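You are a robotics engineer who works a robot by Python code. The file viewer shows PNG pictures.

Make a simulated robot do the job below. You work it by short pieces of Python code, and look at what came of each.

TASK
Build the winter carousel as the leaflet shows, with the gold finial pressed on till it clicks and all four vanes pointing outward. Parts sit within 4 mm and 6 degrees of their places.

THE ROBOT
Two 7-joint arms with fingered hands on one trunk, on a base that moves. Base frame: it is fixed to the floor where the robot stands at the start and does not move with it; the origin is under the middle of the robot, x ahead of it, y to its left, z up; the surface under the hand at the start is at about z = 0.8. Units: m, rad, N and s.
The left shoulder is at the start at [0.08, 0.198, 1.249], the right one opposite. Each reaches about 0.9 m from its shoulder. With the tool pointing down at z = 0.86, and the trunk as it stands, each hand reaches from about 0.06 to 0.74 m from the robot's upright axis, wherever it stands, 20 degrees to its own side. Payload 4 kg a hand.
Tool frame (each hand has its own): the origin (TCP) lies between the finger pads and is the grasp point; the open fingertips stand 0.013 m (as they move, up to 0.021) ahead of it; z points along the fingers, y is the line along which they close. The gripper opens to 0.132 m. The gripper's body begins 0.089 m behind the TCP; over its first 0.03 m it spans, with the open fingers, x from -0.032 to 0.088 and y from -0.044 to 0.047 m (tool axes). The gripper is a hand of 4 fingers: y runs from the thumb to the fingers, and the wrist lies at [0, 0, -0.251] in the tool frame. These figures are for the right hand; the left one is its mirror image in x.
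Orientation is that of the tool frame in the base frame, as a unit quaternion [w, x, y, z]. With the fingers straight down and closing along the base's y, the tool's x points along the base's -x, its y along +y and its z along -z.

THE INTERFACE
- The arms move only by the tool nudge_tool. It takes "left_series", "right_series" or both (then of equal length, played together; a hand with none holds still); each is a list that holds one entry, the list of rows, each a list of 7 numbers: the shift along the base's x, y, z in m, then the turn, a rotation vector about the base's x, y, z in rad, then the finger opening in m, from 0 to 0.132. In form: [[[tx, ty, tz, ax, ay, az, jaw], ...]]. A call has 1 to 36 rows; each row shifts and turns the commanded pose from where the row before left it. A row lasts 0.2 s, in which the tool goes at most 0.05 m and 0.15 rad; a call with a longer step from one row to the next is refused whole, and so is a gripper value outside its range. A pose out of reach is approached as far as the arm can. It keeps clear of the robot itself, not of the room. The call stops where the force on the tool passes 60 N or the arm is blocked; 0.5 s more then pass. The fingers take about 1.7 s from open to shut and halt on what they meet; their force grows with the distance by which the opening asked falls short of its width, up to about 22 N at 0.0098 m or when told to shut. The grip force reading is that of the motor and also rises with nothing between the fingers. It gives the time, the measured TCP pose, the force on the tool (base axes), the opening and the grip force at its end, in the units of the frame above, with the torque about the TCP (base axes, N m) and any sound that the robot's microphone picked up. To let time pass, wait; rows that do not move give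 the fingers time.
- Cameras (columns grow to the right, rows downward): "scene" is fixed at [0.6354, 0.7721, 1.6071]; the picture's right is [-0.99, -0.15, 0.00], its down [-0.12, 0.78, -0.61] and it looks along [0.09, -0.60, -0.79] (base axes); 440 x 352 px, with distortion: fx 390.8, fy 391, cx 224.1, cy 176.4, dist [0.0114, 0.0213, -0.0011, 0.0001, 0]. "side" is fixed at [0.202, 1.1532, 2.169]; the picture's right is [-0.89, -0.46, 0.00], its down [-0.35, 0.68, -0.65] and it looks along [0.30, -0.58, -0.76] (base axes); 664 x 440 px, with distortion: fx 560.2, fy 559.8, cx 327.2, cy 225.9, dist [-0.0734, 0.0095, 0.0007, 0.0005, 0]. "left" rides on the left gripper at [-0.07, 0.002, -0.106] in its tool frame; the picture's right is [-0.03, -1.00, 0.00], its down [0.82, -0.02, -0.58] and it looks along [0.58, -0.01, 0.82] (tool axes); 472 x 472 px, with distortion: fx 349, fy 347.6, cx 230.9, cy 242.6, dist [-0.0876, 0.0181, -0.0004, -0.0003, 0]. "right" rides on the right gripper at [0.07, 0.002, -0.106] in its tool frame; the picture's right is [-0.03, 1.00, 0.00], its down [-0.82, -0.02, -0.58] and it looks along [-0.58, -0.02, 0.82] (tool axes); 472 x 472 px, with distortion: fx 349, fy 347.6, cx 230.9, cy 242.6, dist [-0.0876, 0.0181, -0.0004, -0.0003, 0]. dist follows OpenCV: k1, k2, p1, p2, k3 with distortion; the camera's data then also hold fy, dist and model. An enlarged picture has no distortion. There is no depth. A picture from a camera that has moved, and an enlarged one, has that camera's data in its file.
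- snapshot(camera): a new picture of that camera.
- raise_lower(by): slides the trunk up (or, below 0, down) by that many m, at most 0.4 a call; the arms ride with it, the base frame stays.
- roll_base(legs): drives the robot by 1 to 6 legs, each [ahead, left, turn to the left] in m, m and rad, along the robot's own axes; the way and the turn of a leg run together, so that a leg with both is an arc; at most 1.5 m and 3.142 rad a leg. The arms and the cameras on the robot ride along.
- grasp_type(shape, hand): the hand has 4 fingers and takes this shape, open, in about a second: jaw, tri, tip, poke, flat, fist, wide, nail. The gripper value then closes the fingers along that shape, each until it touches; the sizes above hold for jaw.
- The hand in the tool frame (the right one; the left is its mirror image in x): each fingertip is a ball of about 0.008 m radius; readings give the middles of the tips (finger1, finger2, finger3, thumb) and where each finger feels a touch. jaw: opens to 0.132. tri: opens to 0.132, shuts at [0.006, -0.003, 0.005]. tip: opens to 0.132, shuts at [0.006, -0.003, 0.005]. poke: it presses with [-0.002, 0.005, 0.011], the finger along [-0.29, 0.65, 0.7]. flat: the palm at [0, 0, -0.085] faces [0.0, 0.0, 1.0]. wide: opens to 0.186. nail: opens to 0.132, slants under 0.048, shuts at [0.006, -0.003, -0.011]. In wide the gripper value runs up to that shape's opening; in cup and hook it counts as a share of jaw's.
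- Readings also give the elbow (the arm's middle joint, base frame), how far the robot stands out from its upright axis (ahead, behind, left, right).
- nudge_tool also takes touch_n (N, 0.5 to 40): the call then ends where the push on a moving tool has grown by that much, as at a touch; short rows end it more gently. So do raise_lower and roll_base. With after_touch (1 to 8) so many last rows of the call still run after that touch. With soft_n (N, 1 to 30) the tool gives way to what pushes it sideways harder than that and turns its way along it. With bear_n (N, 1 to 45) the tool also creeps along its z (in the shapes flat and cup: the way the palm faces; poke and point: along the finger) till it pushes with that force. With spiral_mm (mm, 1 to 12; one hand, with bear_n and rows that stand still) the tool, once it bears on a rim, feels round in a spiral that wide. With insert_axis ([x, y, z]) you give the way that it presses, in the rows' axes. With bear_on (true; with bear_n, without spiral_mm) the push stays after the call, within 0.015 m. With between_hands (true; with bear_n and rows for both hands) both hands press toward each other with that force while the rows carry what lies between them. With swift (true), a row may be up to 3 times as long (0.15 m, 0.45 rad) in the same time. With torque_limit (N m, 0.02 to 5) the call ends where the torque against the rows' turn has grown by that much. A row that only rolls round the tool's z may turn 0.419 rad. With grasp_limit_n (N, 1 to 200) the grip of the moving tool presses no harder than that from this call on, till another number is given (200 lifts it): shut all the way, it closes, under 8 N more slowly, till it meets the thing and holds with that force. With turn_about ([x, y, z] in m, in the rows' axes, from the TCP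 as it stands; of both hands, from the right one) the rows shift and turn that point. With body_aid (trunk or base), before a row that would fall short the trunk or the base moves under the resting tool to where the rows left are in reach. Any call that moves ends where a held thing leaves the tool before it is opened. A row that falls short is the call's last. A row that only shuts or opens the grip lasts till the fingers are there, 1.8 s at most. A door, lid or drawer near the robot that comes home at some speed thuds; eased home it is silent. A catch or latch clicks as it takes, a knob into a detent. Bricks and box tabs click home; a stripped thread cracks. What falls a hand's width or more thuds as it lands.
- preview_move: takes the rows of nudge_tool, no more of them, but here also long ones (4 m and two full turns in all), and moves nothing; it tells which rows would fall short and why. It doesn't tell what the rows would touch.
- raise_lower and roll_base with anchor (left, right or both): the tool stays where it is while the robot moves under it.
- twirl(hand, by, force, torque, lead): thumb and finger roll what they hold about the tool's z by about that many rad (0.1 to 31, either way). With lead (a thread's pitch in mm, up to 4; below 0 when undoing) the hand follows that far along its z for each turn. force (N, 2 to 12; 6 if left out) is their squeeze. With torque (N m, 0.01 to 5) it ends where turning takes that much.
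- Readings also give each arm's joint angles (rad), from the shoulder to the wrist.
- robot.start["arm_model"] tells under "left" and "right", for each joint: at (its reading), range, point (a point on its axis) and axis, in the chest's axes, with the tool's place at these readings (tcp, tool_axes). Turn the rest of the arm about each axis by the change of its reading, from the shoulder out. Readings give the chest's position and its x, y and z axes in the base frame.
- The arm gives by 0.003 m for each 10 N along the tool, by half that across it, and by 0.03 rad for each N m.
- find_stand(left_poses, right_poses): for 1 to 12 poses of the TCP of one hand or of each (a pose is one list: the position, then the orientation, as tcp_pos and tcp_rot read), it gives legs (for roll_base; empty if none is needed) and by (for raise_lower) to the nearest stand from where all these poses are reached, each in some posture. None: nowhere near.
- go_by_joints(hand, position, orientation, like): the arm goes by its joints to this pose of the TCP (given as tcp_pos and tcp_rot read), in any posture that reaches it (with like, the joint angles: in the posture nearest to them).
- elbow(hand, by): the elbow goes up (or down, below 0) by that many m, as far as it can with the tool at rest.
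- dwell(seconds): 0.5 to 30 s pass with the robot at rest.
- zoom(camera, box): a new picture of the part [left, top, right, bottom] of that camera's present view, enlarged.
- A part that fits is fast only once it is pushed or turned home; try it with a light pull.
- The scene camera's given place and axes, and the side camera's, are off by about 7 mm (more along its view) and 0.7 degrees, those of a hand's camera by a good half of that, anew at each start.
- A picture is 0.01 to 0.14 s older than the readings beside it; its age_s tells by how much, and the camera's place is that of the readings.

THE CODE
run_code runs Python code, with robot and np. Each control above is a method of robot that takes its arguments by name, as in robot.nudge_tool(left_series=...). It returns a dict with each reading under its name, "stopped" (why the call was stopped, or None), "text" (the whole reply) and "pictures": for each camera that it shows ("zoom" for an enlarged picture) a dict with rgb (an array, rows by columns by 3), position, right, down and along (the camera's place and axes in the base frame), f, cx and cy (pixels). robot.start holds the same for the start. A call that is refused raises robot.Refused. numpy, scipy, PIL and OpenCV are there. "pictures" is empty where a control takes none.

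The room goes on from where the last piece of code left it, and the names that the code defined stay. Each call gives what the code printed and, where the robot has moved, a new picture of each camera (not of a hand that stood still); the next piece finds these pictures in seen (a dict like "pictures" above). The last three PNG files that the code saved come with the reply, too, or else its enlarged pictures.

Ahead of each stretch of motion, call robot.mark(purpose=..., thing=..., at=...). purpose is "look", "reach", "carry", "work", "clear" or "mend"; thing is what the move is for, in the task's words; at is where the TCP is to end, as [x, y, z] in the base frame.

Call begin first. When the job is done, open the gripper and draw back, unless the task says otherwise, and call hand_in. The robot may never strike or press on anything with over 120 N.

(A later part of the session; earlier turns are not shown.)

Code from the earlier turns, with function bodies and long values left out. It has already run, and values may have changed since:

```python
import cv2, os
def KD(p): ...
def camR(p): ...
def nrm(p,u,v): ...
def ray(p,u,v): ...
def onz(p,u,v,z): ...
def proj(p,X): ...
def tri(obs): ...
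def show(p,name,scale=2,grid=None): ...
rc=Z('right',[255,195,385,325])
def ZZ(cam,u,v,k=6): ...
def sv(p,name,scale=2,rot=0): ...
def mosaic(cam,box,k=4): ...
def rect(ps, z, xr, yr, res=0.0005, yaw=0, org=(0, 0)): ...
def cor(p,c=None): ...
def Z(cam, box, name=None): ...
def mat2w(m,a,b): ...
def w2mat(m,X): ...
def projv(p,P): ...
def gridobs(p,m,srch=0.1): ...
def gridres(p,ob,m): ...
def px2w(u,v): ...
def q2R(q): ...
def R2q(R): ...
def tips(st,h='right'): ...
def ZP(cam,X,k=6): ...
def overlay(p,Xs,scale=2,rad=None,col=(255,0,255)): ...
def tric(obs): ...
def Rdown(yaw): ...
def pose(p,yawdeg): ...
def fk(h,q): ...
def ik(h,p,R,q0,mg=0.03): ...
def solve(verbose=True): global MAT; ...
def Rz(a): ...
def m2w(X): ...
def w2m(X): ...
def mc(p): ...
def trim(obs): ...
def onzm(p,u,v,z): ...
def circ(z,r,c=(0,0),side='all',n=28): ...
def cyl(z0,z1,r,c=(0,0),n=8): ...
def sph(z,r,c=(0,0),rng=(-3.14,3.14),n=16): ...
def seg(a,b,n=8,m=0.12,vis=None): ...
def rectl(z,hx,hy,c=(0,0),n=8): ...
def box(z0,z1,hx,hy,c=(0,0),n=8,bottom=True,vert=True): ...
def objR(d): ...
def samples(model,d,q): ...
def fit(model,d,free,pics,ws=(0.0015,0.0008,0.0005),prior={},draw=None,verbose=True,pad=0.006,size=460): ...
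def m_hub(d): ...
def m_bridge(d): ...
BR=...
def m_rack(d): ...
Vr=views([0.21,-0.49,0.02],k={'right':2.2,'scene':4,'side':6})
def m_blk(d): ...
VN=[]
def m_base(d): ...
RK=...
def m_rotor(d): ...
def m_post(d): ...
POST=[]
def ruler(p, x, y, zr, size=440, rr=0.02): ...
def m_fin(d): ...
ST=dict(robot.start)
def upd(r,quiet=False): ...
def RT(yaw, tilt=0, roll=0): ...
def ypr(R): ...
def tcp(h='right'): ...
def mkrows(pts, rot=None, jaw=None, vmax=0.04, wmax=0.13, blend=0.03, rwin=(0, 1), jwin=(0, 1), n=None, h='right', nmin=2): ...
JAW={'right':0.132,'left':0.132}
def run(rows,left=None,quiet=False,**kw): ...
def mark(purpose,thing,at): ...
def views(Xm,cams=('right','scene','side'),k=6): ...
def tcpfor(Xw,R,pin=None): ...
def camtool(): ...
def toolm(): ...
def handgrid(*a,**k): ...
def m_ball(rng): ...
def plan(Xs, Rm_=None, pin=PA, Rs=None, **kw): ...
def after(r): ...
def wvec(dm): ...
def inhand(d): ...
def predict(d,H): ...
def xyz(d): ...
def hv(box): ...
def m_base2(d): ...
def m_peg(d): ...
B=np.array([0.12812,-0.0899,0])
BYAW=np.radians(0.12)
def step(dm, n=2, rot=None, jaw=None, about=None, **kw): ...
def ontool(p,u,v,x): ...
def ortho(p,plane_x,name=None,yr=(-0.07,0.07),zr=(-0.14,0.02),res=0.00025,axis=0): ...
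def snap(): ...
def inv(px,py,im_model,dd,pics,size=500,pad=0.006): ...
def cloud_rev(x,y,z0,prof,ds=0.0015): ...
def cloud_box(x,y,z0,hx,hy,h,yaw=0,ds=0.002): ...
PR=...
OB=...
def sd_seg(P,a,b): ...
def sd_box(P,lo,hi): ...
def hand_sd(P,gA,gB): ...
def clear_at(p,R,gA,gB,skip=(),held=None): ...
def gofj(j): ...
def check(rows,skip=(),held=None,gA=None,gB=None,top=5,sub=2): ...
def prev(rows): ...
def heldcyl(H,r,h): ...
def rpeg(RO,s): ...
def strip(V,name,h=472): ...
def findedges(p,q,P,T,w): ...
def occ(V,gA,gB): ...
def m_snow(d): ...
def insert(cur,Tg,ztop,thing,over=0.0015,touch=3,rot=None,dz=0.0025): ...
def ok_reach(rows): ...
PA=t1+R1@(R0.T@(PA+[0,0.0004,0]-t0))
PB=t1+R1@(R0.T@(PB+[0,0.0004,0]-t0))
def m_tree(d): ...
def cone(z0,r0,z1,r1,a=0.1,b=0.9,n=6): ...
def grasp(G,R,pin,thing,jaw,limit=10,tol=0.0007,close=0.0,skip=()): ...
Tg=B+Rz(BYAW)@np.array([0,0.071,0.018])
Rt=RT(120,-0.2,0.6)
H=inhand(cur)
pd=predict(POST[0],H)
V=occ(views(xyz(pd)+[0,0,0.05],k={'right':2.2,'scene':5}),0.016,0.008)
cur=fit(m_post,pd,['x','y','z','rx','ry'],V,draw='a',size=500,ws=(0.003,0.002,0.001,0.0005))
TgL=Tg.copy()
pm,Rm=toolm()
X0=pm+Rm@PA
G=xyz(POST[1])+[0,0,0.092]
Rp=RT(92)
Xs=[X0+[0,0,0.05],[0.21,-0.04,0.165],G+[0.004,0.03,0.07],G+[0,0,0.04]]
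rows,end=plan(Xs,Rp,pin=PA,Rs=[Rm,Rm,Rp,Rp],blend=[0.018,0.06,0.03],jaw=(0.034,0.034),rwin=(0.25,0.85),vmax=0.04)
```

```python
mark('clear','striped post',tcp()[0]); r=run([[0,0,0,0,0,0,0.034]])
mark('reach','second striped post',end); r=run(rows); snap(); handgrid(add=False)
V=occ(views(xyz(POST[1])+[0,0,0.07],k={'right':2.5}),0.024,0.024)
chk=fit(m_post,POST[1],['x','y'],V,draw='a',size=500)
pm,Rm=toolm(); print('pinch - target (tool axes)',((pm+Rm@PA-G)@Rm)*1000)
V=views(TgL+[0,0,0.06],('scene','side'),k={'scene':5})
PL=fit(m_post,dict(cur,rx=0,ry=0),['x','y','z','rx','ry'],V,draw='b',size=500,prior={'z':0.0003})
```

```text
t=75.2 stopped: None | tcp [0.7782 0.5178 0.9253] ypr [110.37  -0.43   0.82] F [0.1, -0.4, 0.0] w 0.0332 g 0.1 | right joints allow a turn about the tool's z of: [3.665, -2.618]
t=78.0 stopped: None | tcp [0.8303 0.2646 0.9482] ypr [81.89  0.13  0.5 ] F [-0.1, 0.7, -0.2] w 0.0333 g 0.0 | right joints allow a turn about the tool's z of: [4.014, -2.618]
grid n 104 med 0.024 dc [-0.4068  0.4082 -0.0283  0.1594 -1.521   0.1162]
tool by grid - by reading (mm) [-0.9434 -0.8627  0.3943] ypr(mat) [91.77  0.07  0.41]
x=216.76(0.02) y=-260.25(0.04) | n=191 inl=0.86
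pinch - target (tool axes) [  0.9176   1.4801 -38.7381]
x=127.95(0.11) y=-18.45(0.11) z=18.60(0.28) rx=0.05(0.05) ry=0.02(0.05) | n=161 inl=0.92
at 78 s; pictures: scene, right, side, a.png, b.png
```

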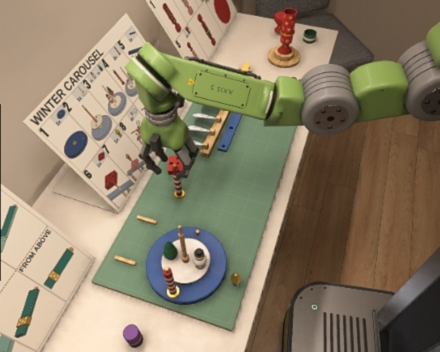

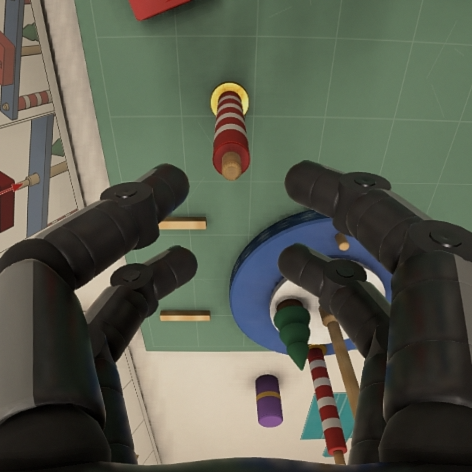

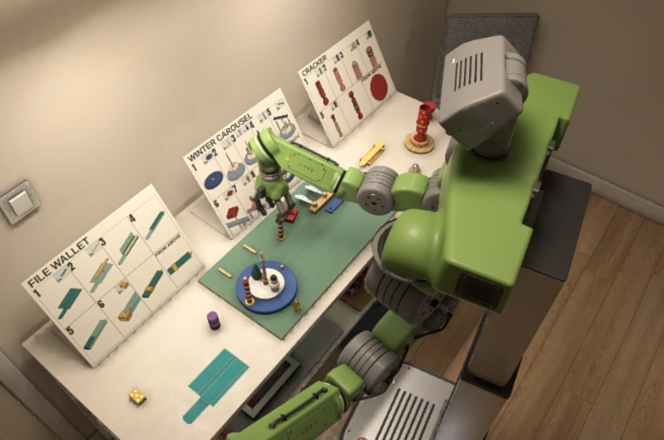

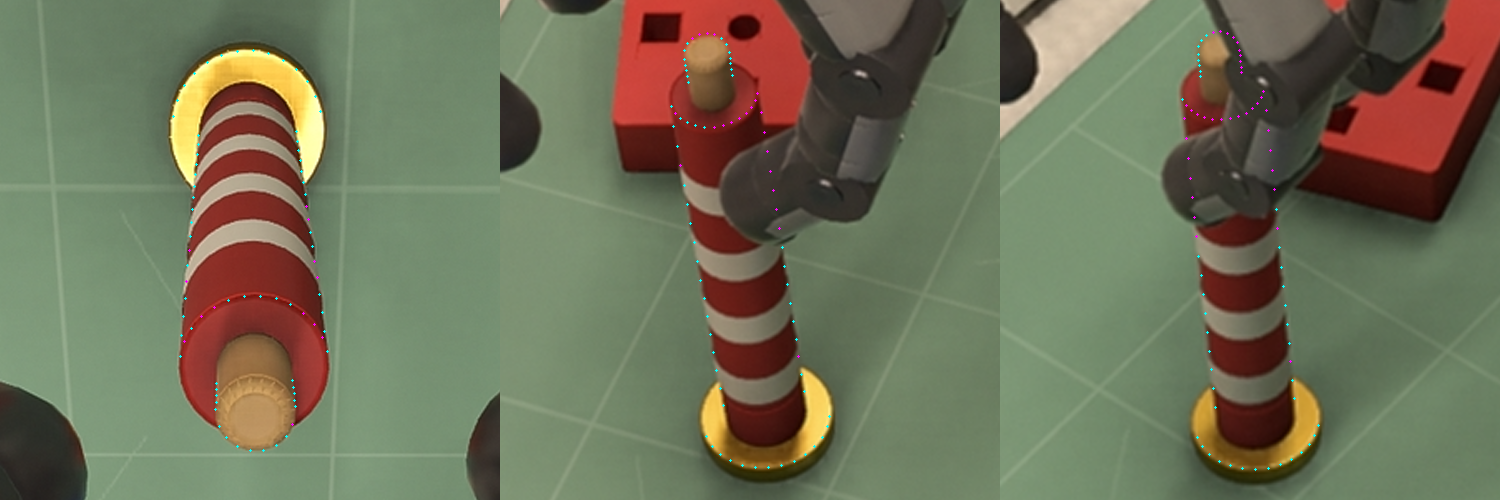

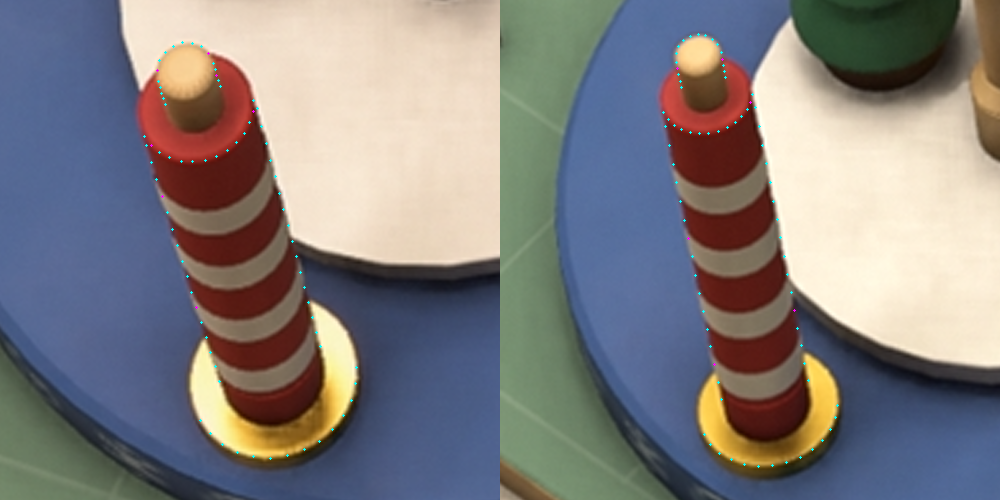

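```python
def grasp(G,R,pin,thing,jaw,limit=10,tol=0.0008,close=0.0,skip=()):
    rows,end=plan([G],R,pin=pin,jaw=jaw,jwin=(0.2,1),vmax=0.015)
    check(rows,top=4,skip=skip); mark('reach',thing,end)
    run(rows); snap(); handgrid(add=False)
    pm,Rm=toolm(); e=pm+Rm@pin-G; print('pinch - target (tool axes)',(e@Rm)*1000)
    if np.hypot(e[0],e[1])>tol: run(step([-e[0],-e[1],0],1))
    r=run([[0,0,0,0,0,0,close]],grasp_limit_n=limit)
    if r['right_gripper_force']<0.7*limit: r=upd(robot.dwell(seconds=0.5))
    print(ST['right_fingertips'],ST['right_touch'])
    snap(); handgrid(add=False); return r
POST[1]=dict(chk,rx=0,ry=0); G=xyz(POST[1])+[0,0,0.092]
r=grasp(G,Rp,PA+[0,0.001,0],'second striped post',0.028)
V=occ(views(xyz(POST[1])+[0,0,0.06],k={'right':2.2}),0.016,0.008)
chk=fit(m_post,POST[1],['x','y','z','rx','ry'],V,draw='a',size=500,ws=(0.002,0.001,0.0005))
H=inhand(chk); print(H[0]*1000)
Tg=B+Rz(BYAW)@np.array([0,-0.071,0.018]); print(Tg)
Rm=toolm()[1]; Rt=H[1].T.copy(); Rt=Rz(np.radians(92-ypr(Rt)[0]))@Rt; X0=xyz(chk); print(ypr(Rt))
Xs=[X0+[0,0,0.05],Tg+[0,-0.01,0.045],Tg+[0,0,0.021]]
rows,end=plan(Xs,Rt,pin=H[0],blend=[0.035,0.02],vmax=0.03,rwin=(0.1,0.8))
check(rows,skip=('post2',),held=heldcyl(H,0.0126,0.12),gA=0.016,gB=0.008,top=8,sub=4); ok_reach(rows)
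```

```text
rows 4 clearance: [('post2-A', np.float64(3.1), 4), ('post2-B', np.float64(24.7), 4), ('post2-body', np.float64(64.6), 4), ('hub-A', np.float64(87.3), 4)]
t=79.2 stopped: None | tcp [0.8345 0.2653 0.9103] ypr [81.81  0.08  0.09] F [0.7, 0.2, 0.5] w 0.0266 g 0.1 | right joints allow a turn about the tool's z of: [3.665, -2.618]
grid n 67 med 0.028 dc [ 0.7196 -0.0487 -0.0106 -0.1741 -0.3326 -0.6915]
tool by grid - by reading (mm) [-1.8692 -1.0619 -0.4265] ypr(mat) [91.82  0.02  0.08]
pinch - target (tool axes) [-0.4505 -0.7718 -0.0464]
t=79.7 stopped: None | tcp [0.8328 0.2645 0.9094] ypr [81.81  0.08  0.09] F [-0.3, -0.4, -0.3] w 0.0264 g 0.0 | right joints allow a turn about the tool's z of: [3.665, -2.618]
t=80.8 stopped: None | tcp [0.8328 0.2644 0.9094] ypr [81.81  0.08  0.09] F [-0.4, 0.1, -0.1] w 0.0054 g 7.3 | right joints allow a turn about the tool's z of: [3.665, -2.618]
[[0.0179, 0.0162, 0.0068], [-0.0182, 0.0071, 0.0052], [-0.0178, -0.0073, 0.0067], [0.0176, -0.0144, 0.006]] [[0.0185, 0.0093, 0.0063], None, None, [0.0179, -0.0071, 0.0057]]
grid n 59 med 0.029 dc [ 0.738  -0.1198 -0.4073 -0.1106  1.5632 -1.9596]
tool by grid - by reading (mm) [-1.2859 -0.3694 -0.2455] ypr(mat) [91.78  0.02  0.01]
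x=217.27(0.05) y=-260.12(0.05) z=-0.36(0.07) rx=-0.03(0.03) ry=-0.45(0.03) | n=154 inl=0.89
[18.1252 -0.2364 97.2749]
[ 0.1283 -0.1609  0.018 ]
[92.    0.06  0.45]
rows 9 clearance: [('base-held', np.float64(5.0), 9), ('rotor-held', np.float64(12.7), 9), ('rotor-B', np.float64(22.2), 9), ('snow-B', np.float64(46.2), 9), ('hub-held', np.float64(50.2), 1), ('tree-B', np.float64(50.3), 9), ('tree-held', np.float64(50.7), 9), ('snow-held', np.float64(51.8), 9)]
every row is in reach
at 81 s; pictures: scene, right, side, a.png
```

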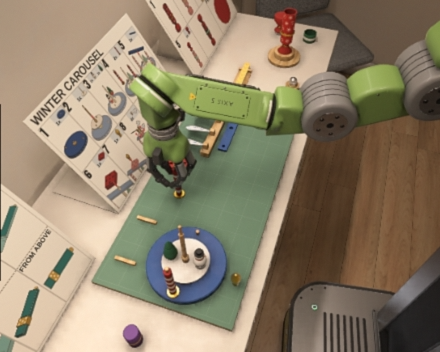

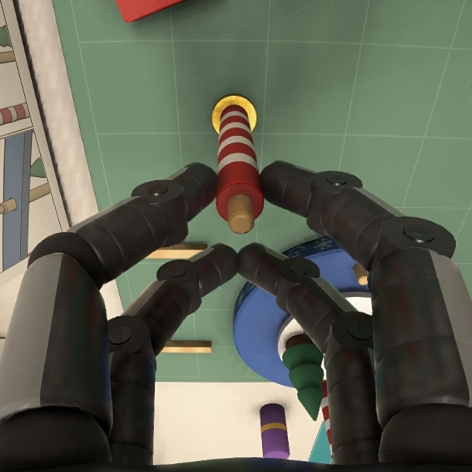

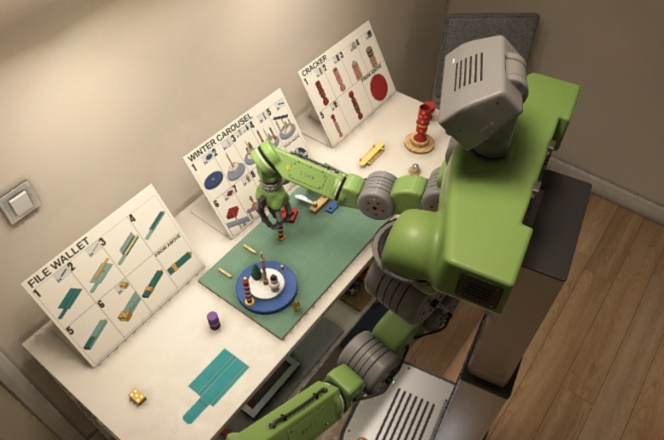

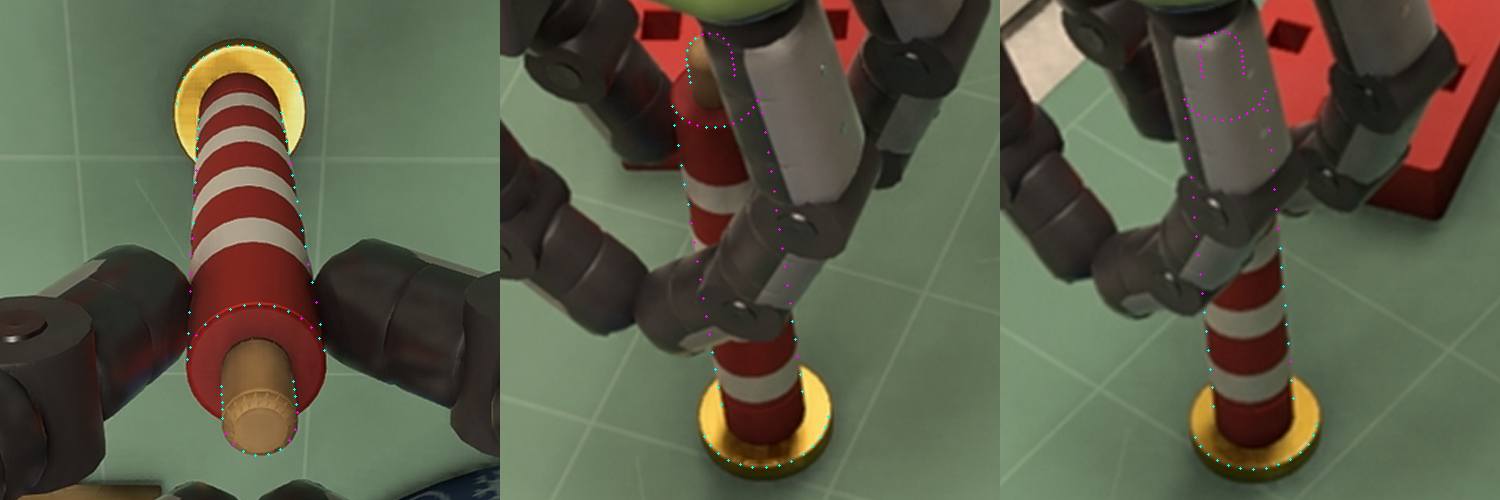

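```python
mark('carry','second striped post',end)
r=run(rows); print(ST['right_fingertips'],ST['right_touch']); snap(); handgrid(add=False)
pd=predict(POST[1],H); print('pred',xyz(pd)*1000)
V=occ(views(xyz(pd)+[0,0,0.05],k={'right':2.2,'scene':5}),0.016,0.008)
cur=fit(m_post,pd,['x','y','z','rx','ry'],V,draw='a',size=560,ws=(0.003,0.002,0.001,0.0005))
print('offset',(xyz(cur)-Tg)*1000)
```

```text
t=83.2 stopped: None | tcp [0.7612 0.3766 0.9482] ypr [82.3  -0.11  0.4 ] F [0.4, 0.3, -0.3] w 0.0043 g 10.4 | right joints allow a turn about the tool's z of: [3.665, -2.793]
[[0.0183, 0.0151, 0.0063], [-0.0182, 0.0051, 0.0046], [-0.0174, -0.0046, 0.0042], [0.0172, -0.0116, 0.0061]] [[0.0188, 0.0093, 0.006], None, None, [0.0184, -0.0065, 0.0058]]
grid n 63 med 0.013 dc [ 0.6004 -1.1709 -1.2056 -0.2086 -0.5377 -1.3872]
tool by grid - by reading (mm) [-0.2844 -0.2138  1.4321] ypr(mat) [92.29 -0.11  0.22]
pred [ 128.401  -161.8452   40.1557]
x=128.42(0.05) y=-161.57(0.05) z=40.19(0.08) rx=-0.12(0.03) ry=-0.55(0.03) | n=142 inl=0.85
offset [ 0.1534 -0.6707 22.1931]
at 83 s; pictures: scene, right, side, a.png
```

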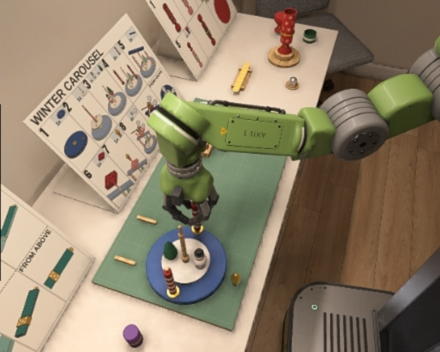

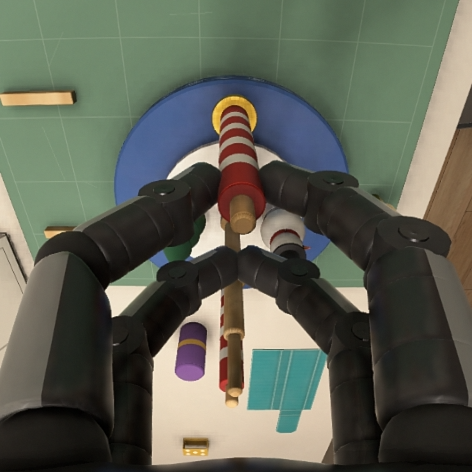

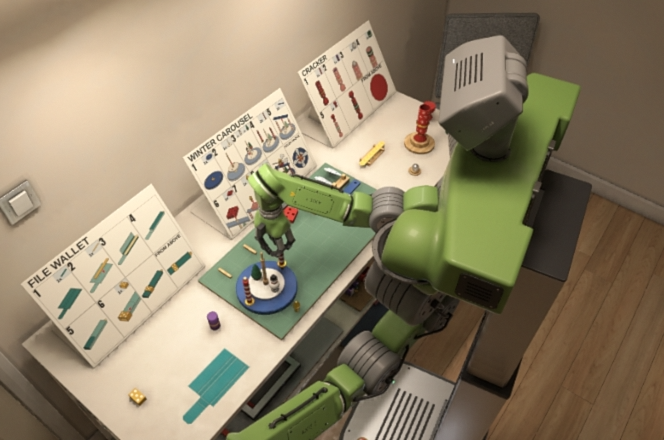

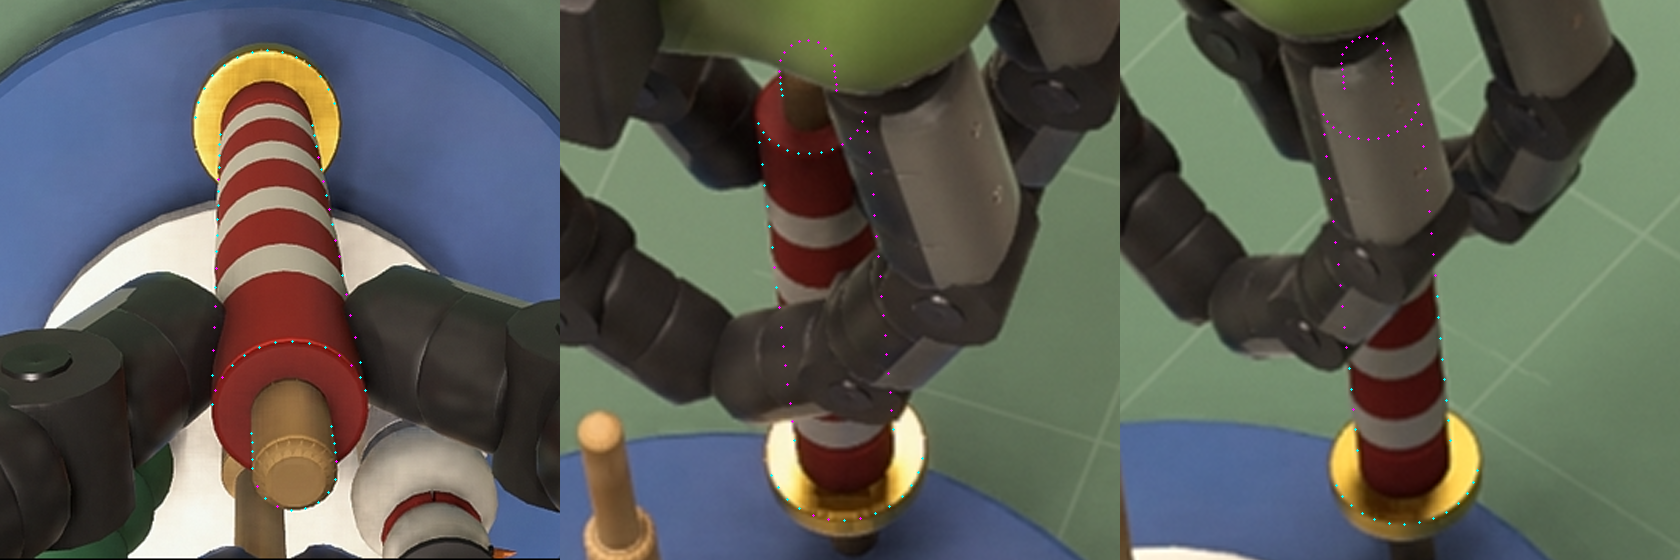

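```python
H=inhand(cur)
r=insert(cur,Tg,0.034,'second striped post',over=0.001,rot=[-cur['rx']*0.5,-cur['ry']*0.5,0]); print(ST['right_touch']); snap(); handgrid(add=False)
pd=predict(POST[1],H); print('pred',xyz(pd)*1000)
V=occ(views(xyz(pd)+[0,0,0.05],k={'right':2.2,'scene':5}),0.016,0.008)
cur=fit(m_post,pd,['x','y','z','rx','ry'],V,draw='a',size=500,ws=(0.003,0.002,0.001,0.0005))
print('offset',(xyz(cur)-Tg)*1000)
```

```text
t=85.7 stopped: None | tcp [0.7624 0.3768 0.927 ] ypr [82.3   0.29  0.51] F [-0.6, 0.3, 0.8] w 0.0044 g 10.1 | right joints allow a turn about the tool's z of: [3.665, -2.793]
[[0.0182, 0.0091, 0.006], None, None, [0.0182, -0.0071, 0.0065]]
grid n 50 med 0.013 dc [ 0.2899 -0.6092 -1.0236 -0.7264 -0.5283 -1.1138]
tool by grid - by reading (mm) [-1.3018  0.0986 -0.0161] ypr(mat) [92.27  0.29  0.42]
pred [ 128.18   -160.1946   17.4227]
x=128.22(0.06) y=-160.72(0.05) z=17.56(0.08) rx=-0.09(0.04) ry=-0.38(0.04) | n=142 inl=0.88
offset [-0.0531  0.1768 -0.4409]
at 86 s; pictures: scene, right, side, a.png
```

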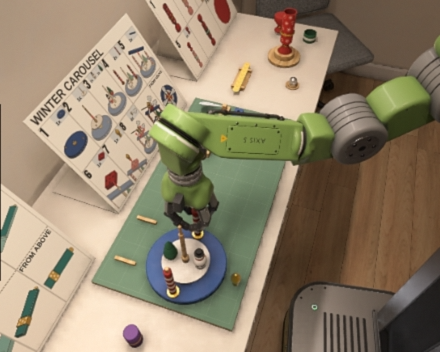

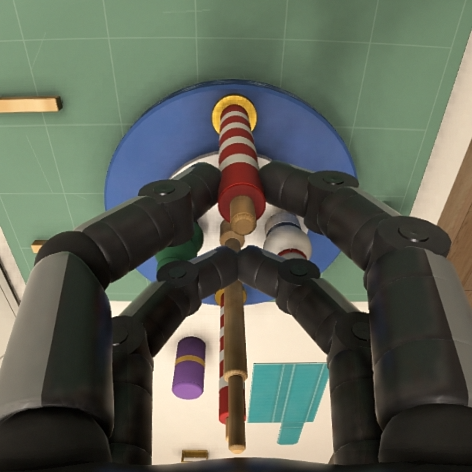

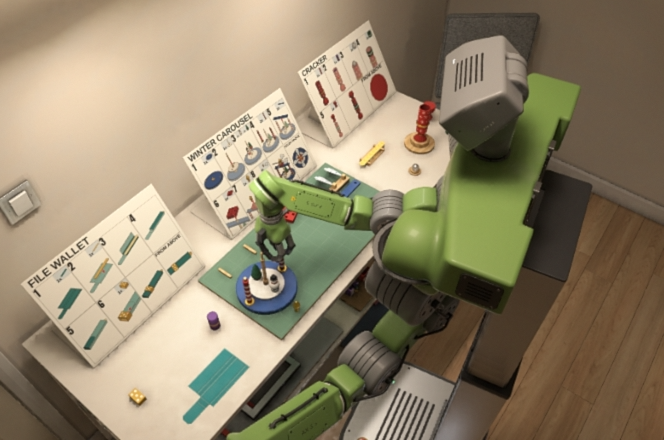

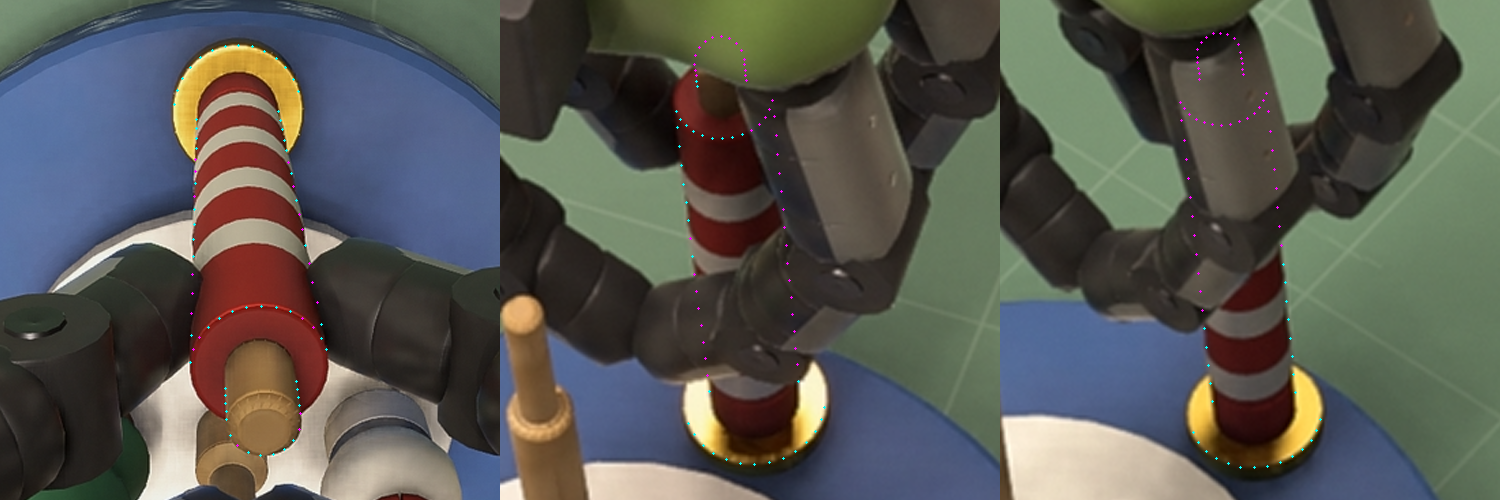

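```python
OB['post2']=cloud_rev(Tg[0],Tg[1],0.018,PR['post']); TgR=Tg.copy()
OB['rack']=cloud_box(0.2010,-0.4885,0,.0122,.093,.017)
PC=(PA+PB)/2; print(PC)
pm,Rm=toolm(); X0=pm+Rm@PC; Rp=RT(90.8); G=np.array([0.1478,BR['y'],0.045])
Xs=[X0+[0,0,0.055],[0.135,-0.30,0.165],G+[0,0,0.04],G]
rows,end=plan(Xs,Rp,pin=PC,blend=[0.02,0.1,0.03],jaw=(0.034,0.044),rwin=(0.25,0.85),vmax=0.045)
JAW['right']=0.034; check(rows,top=6,sub=3); JAW['right']=0.0
if ok_reach(rows):
    mark('clear','second striped post',tcp()[0]); r=run([[0,0,0,0,0,0,0.034]])
    mark('reach','blue bridge',end); r=run(rows); snap(); handgrid(add=False)
    V=occ(views(xyz(BR),k={'right':1.5,'scene':5}),0.03,0.03)
    chk=fit(m_bridge,BR,['x','y','yaw'],V,draw='a',size=500)
    V2=views(TgR+[0,0,0.06],('scene','side'),k={'scene':5})
    PRt=fit(m_post,dict(cur,rx=0,ry=0,z=0.018),['x','y','z','rx','ry'],V2,prior={'z':0.0003})
    print(ST['right_fingertips'])
```

```text
[-0.     -0.0005  0.0053]
rows 14 clearance: [('post2-A', np.float64(6.8), 1), ('vane2-A', np.float64(15.4), 14), ('vane2-B', np.float64(18.4), 14), ('vane1-B', np.float64(22.6), 14), ('rack-A', np.float64(22.8), 14), ('rack-B', np.float64(23.0), 14)]
every row is in reach
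t=87.1 stopped: None | tcp [0.7624 0.3781 0.9253] ypr [82.29  0.28  0.67] F [-0.1, -0.1, -0.4] w 0.034 g 0.1 | right joints allow a turn about the tool's z of: [3.665, -2.793]
t=90.3 stopped: None | tcp [0.7188 0.0098 0.8605] ypr [80.76 -0.1   0.24] F [0.3, -0.1, -0.2] w 0.0424 g 0.1 | right joints allow a turn about the tool's z of: [4.189, -2.094]
grid n 133 med 0.012 dc [ 0.7517 -0.7334 -0.3487 -0.8022 -0.4031 -2.1282]
tool by grid - by reading (mm) [-0.939  -1.4773  1.6602] ypr(mat) [90.71 -0.05  0.18]
x=163.32(0.02) y=-513.28(0.03) yaw=0.77(0.03) | n=427 inl=0.97
x=128.11(0.09) y=-160.44(0.12) z=17.98(0.20) rx=-0.12(0.05) ry=-0.11(0.05) | n=160 inl=0.93
[[0.0177, 0.0299, 0.006], [-0.0179, 0.0299, 0.0065], [-0.018, -0.0301, 0.0064], [0.0175, -0.0295, 0.0051]]
at 90 s; pictures: scene, right, side, a.png
```

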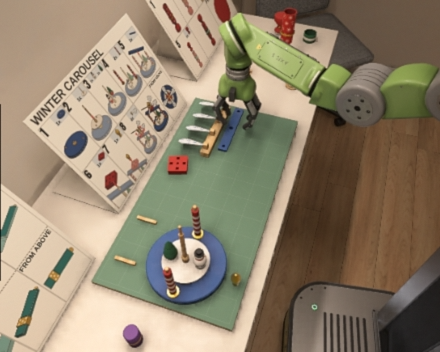

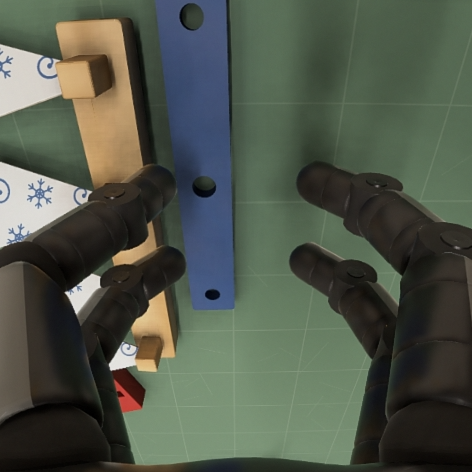

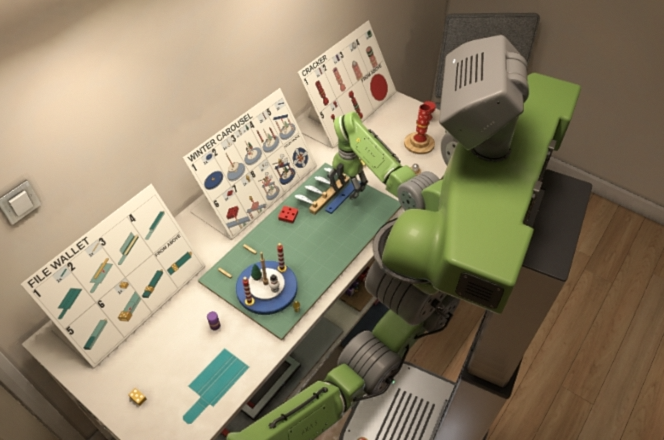

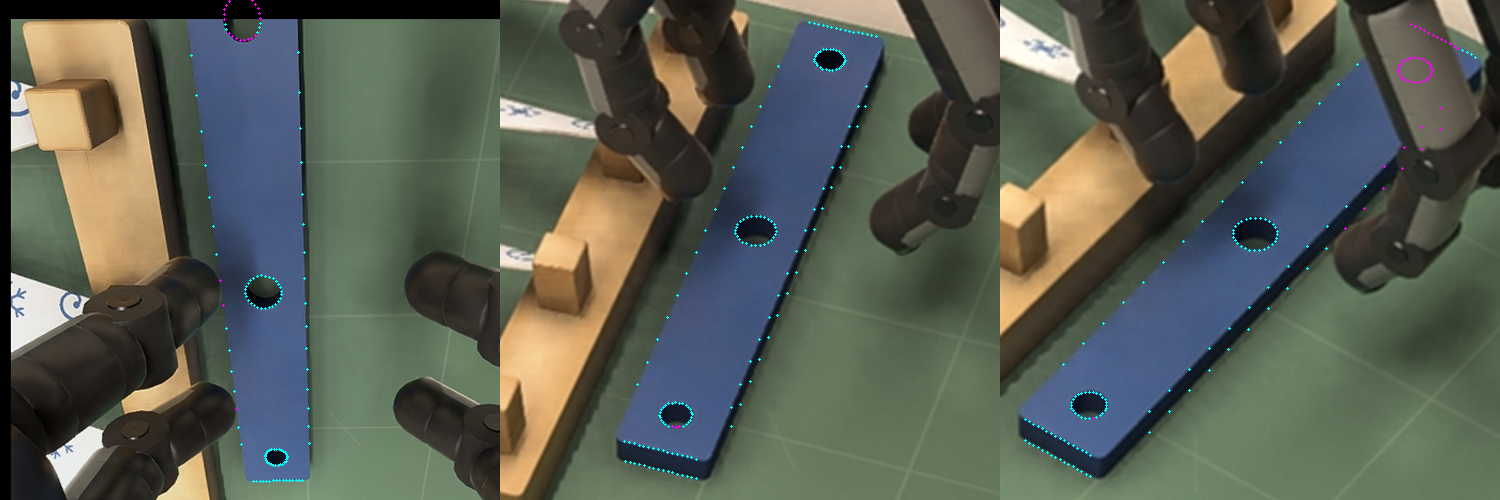

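```python
hr=[hv([40,0,240,200]),hv([100,240,240,380])]
RK=fit(m_rack,dict(RK,x=0.201,y=-0.4895,h=0.016,l=0.092,w=0.012),['x','y','yaw','h','w','l'],occ(hr,0.03,0.03)+Vr,draw='a',ws=(0.0015,0.001,0.0005))
OB['rack']=cloud_box(RK['x'],RK['y'],0,RK['w'],RK['l'],RK['h'],RK['yaw'])
vb=[rc,ZP('scene',m2w([0.245,-0.4115,0.03])),ZP('side',m2w([0.245,-0.4115,0.03]))]
def crop(p,Xm,half,size=600):
    q=mc(p); c=projv(q,np.array(Xm,float)); hw=half*q['f']/((np.array(Xm)-q['position'])@q['along']); k=size/(2*hw)
    A=np.array([[k,0,size/2-k*c[0]],[0,k,size/2-k*c[1]]]); out=dict(p); out.pop('sm',None)
    out['rgb']=cv2.warpAffine(p['rgb'],A,(size,size),flags=cv2.INTER_CUBIC); out['f']=p['f']*k; out['cx']=k*p['cx']+A[0,2]; out['cy']=k*p['cy']+A[1,2]
    return out
vc=[crop(p,[0.24,-0.4115,0.03],0.048) for p in vb]
strip(vc,'b',600)
pm,Rm=toolm(); FT=np.array(ST['right_fingertips']); print((pm+FT@Rm.T)*1000)
```

```text
x=200.15(0.04) y=-487.27(0.06) yaw=-0.01(0.05) h=18.48(0.05) w=12.04(0.04) l=93.28(0.06) | n=251 inl=0.76
[[ 118.191  -531.5376   44.0322]
 [ 117.7453 -495.9409   43.499 ]
 [ 177.7394 -495.0924   43.413 ]
 [ 177.5864 -530.5958   44.7479]]
at 90 s; pictures: a.png, b.png
```

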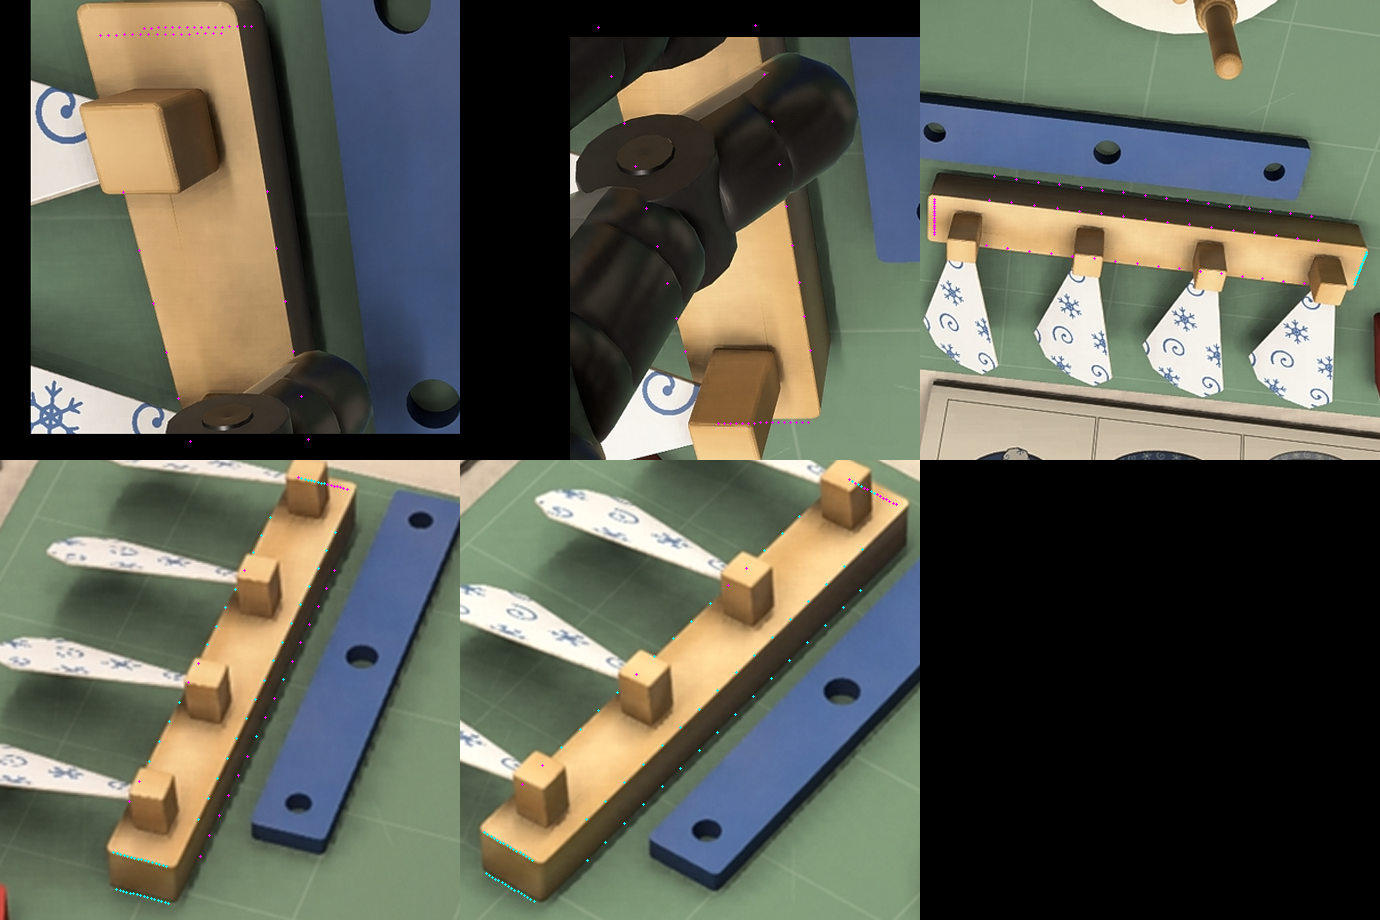

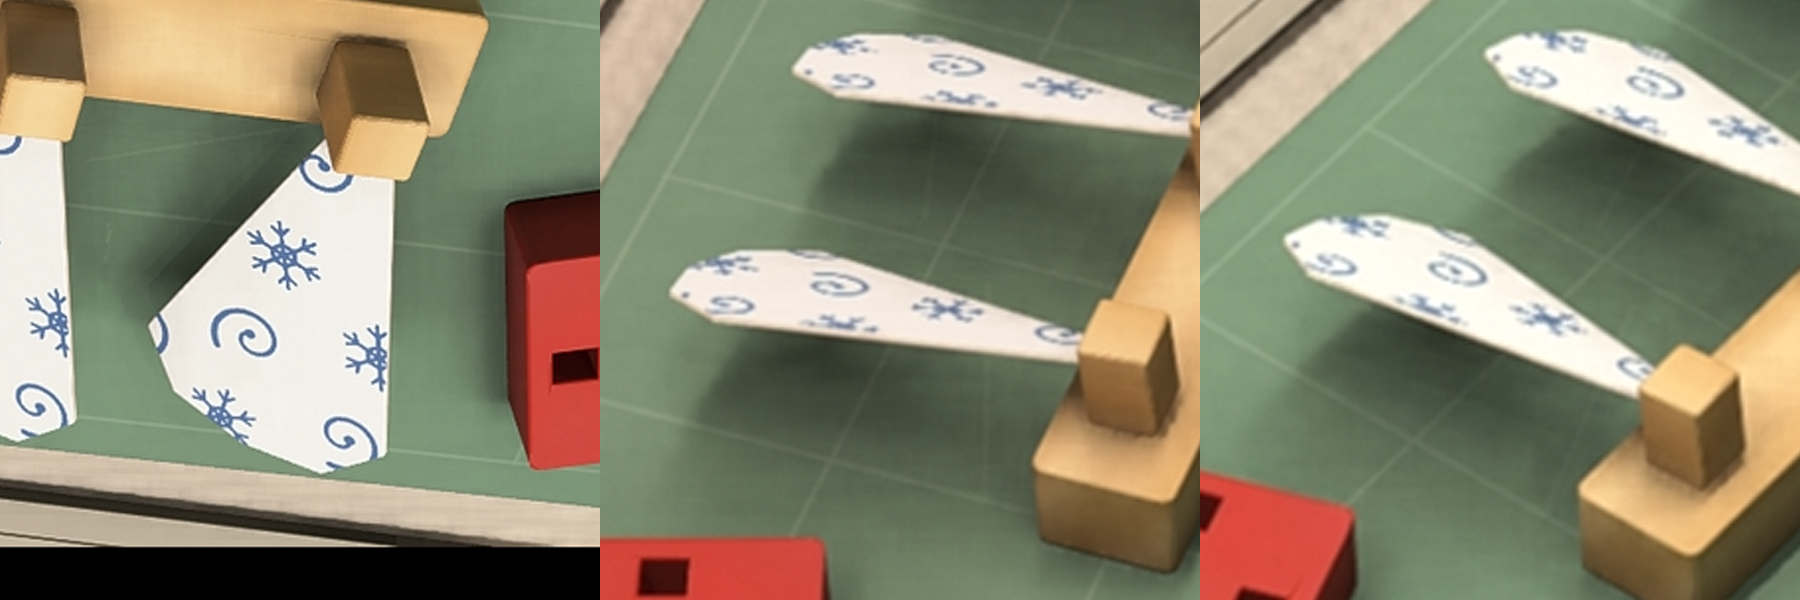

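```python
RK=fit(m_rack,dict(RK,x=0.2005,y=-0.4895,h=0.018,l=0.096,w=0.012),['x','y','yaw','h','w','l'],occ(hr,0.03,0.03)+Vr,ws=(0.0015,0.001,0.0005))
OB['rack']=cloud_box(RK['x'],RK['y'],0,RK['w'],RK['l'],RK['h'],RK['yaw'])
vv=[[(149,325),(220,254),(274,234)],[(174,390),(138,251),(185,213)],[(246,443),(90,265),(120,216)],[(322,473),(70,293),(84,241)],[(386,456),(114,321),(111,280)]]
for v in vv:
    X,e=trim([(p,*a) for p,a in zip(vc,v)]); print((X-[VN[0]['x'],VN[0]['y'],0.018])*1000,np.round(np.array(e)*1000,2))
for x in(0.176,0.177,0.178):
    for z in(0.016,):
        p=np.array([x-0.0298,BR['y']-0.001,z+0.006]); c=clear_at(p,Rp,0.0298,0.0298)
        print(x,[(k,round(v*1000,1)) for k,v in sorted(c.items(),key=lambda kv:kv[1])[:6]])
```

```text
x=200.10(0.04) y=-489.20(0.03) yaw=0.00(0.04) h=18.66(0.06) w=12.00(0.04) l=95.35(0.03) | n=293 inl=0.80
[ 59.8858 -18.0109  -2.1617] [0.38 0.94 1.08]
[ 71.8051 -11.1903   0.9504] [0.05 0.38 0.41]
[74.6352  1.0187  8.9465] [0.08 0.17 0.24]
[72.5361 12.7888 15.2574] [0.53 0.18 0.37]
[61.4922 19.811  19.9484] [1.09 0.22 0.96]
0.176 [(('bridge', 'A'), np.float64(0.8)), (('bridge', 'B'), np.float64(0.8)), (('rack', 'A'), np.float64(1.8)), (('rack', 'B'), np.float64(2.2)), (('vane2', 'A'), np.float64(4.0)), (('vane2', 'B'), np.float64(7.2))]
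0.177 [(('bridge', 'A'), np.float64(0.8)), (('bridge', 'B'), np.float64(0.9)), (('rack', 'A'), np.float64(0.9)), (('rack', 'B'), np.float64(1.3)), (('vane2', 'A'), np.float64(3.4)), (('vane2', 'B'), np.float64(6.4))]
0.178 [(('rack', 'A'), np.float64(0.0)), (('rack', 'B'), np.float64(0.4)), (('bridge', 'A'), np.float64(1.0)), (('bridge', 'B'), np.float64(1.0)), (('vane2', 'A'), np.float64(2.8)), (('vane2', 'B'), np.float64(5.6))]
at 90 s; pictures: none, as the robot has not moved
```

```python
rows=step([-0.0016,-0.0003,-0.006],1)+step([0,0,-0.015],3)+step([0,0,-0.010],5)
mark('reach','blue bridge',tcp()[0]+wvec([-0.0016,0,-0.028]))
r=run(rows,touch_n=2.5); print(ST['right_fingertips'],ST['right_touch']); snap(); handgrid(add=False)
pm,Rm=toolm(); FT=np.array(ST['right_fingertips']); print((pm+FT@Rm.T)*1000)
V=views([0.175,BR['y'],0.015],k={'right':2.5}); strip(V,'a')
```

```text
t=92.8 stopped: stopped in row 9 (right hand): the force on the tool changed by as much as was asked; the commanded pose now lies on the row's line, as far along as the tool got | tcp [0.7162 0.0091 0.833 ] ypr [80.67 -0.01  0.16] F [-0.4, -0.2, 1.0] w 0.0426 g 0.1 | right joints allow a turn about the tool's z of: [4.014, -2.094] / stopped in row 9 (right hand): the force on the tool changed by as much as was asked; the commanded pose now lies on the row's line, as far along as the tool got
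[[0.0177, 0.0299, 0.006], [-0.0179, 0.0299, 0.0065], [-0.0175, -0.0292, 0.0051], [0.0182, -0.0286, 0.005]] [None, None, [-0.0188, -0.038, 0.0069], None]
grid n 64 med 0.011 dc [ 0.5147 -0.6707 -0.054  -0.6898 -0.5698 -1.7415]
tool by grid - by reading (mm) [-0.0737 -0.2745  0.4994] ypr(mat) [90.75 -0.1  -0.01]
[[ 116.6454 -531.4926   15.2888]
 [ 116.1774 -495.8967   14.7251]
 [ 175.2772 -495.517    16.1359]
 [ 175.1467 -531.2216   16.2996]]
at 93 s; pictures: scene, right, side, a.png
```

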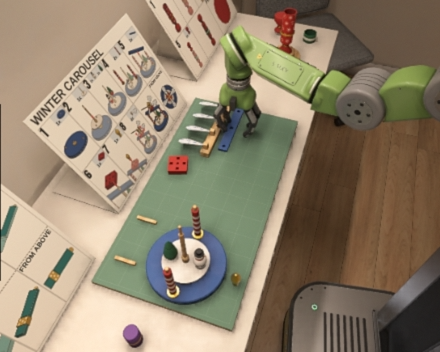

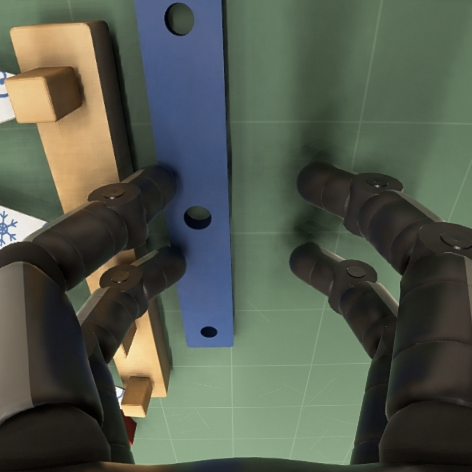

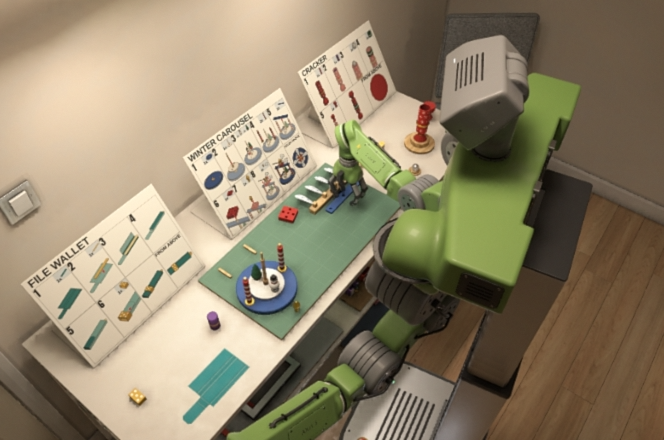

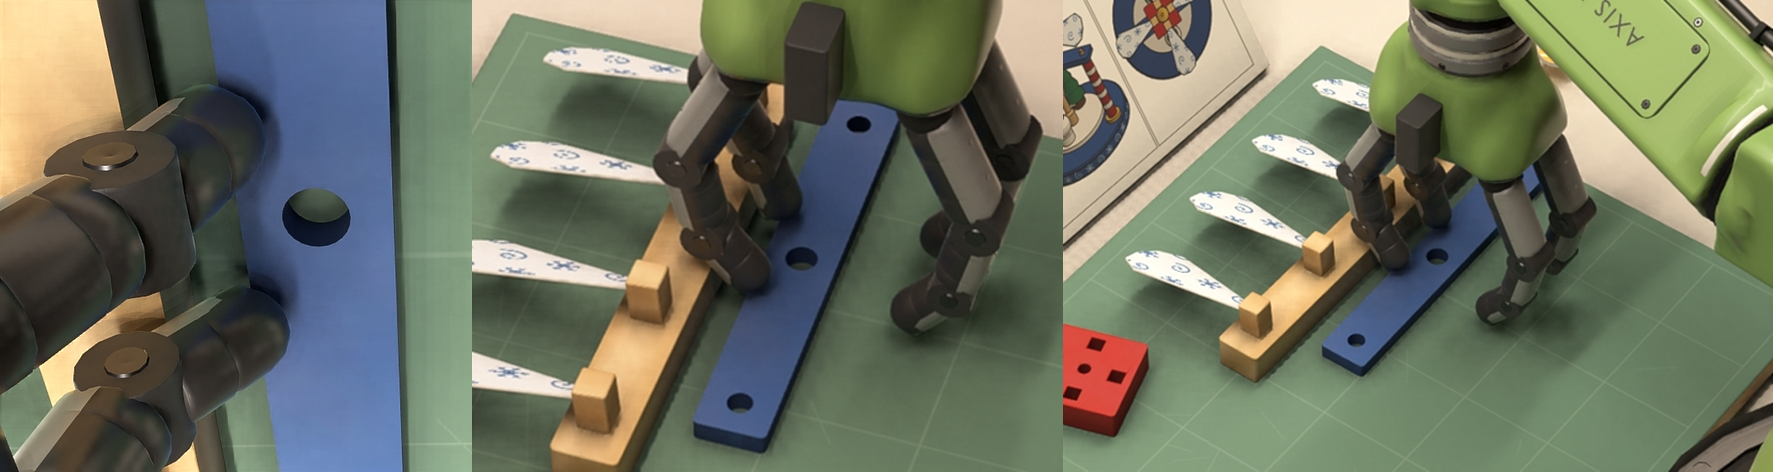

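```python
rows=step([-0.002,0,0],1)+step([-0.024,0,0],6)
mark('work','blue bridge',tcp()[0]+wvec([-0.026,0,0]))
r=run(rows,bear_n=3); print(ST['right_fingertips'],ST['right_touch']); snap(); handgrid(add=False)
pm,Rm=toolm(); FT=np.array(ST['right_fingertips']); print((pm+FT@Rm.T)*1000)
V=occ(views(xyz(BR)+[-0.02,0,0],k={'right':1.3,'scene':5}),0.03,0.03); strip(V,'a')
```

```text
t=94.9 stopped: None | tcp [0.6908 0.0143 0.8332] ypr [80.76  0.09 -0.07] F [0.9, -0.4, 2.5] w 0.0429 g 0.0 | right joints allow a turn about the tool's z of: [4.189, -2.094]
[[0.0177, 0.0299, 0.006], [-0.0179, 0.0299, 0.0065], [-0.0181, -0.0288, 0.0047], [0.018, -0.0295, 0.0049]] [None, None, [-0.0163, -0.0289, 0.0137], [0.0182, -0.0294, 0.0131]]
grid n 86 med 0.019 dc [ 0.3578 -1.2828 -0.6447 -0.0739  0.6064 -2.303 ]
tool by grid - by reading (mm) [ 0.207  -0.7165  0.0236] ypr(mat) [90.69 -0.03 -0.18]
[[  91.0078 -531.0967   14.9009]
 [  90.5835 -495.4995   14.3849]
 [ 149.271  -494.5966   16.3682]
 [ 150.4034 -530.6857   16.1866]]
at 96 s; pictures: scene, right, side, a.png
```

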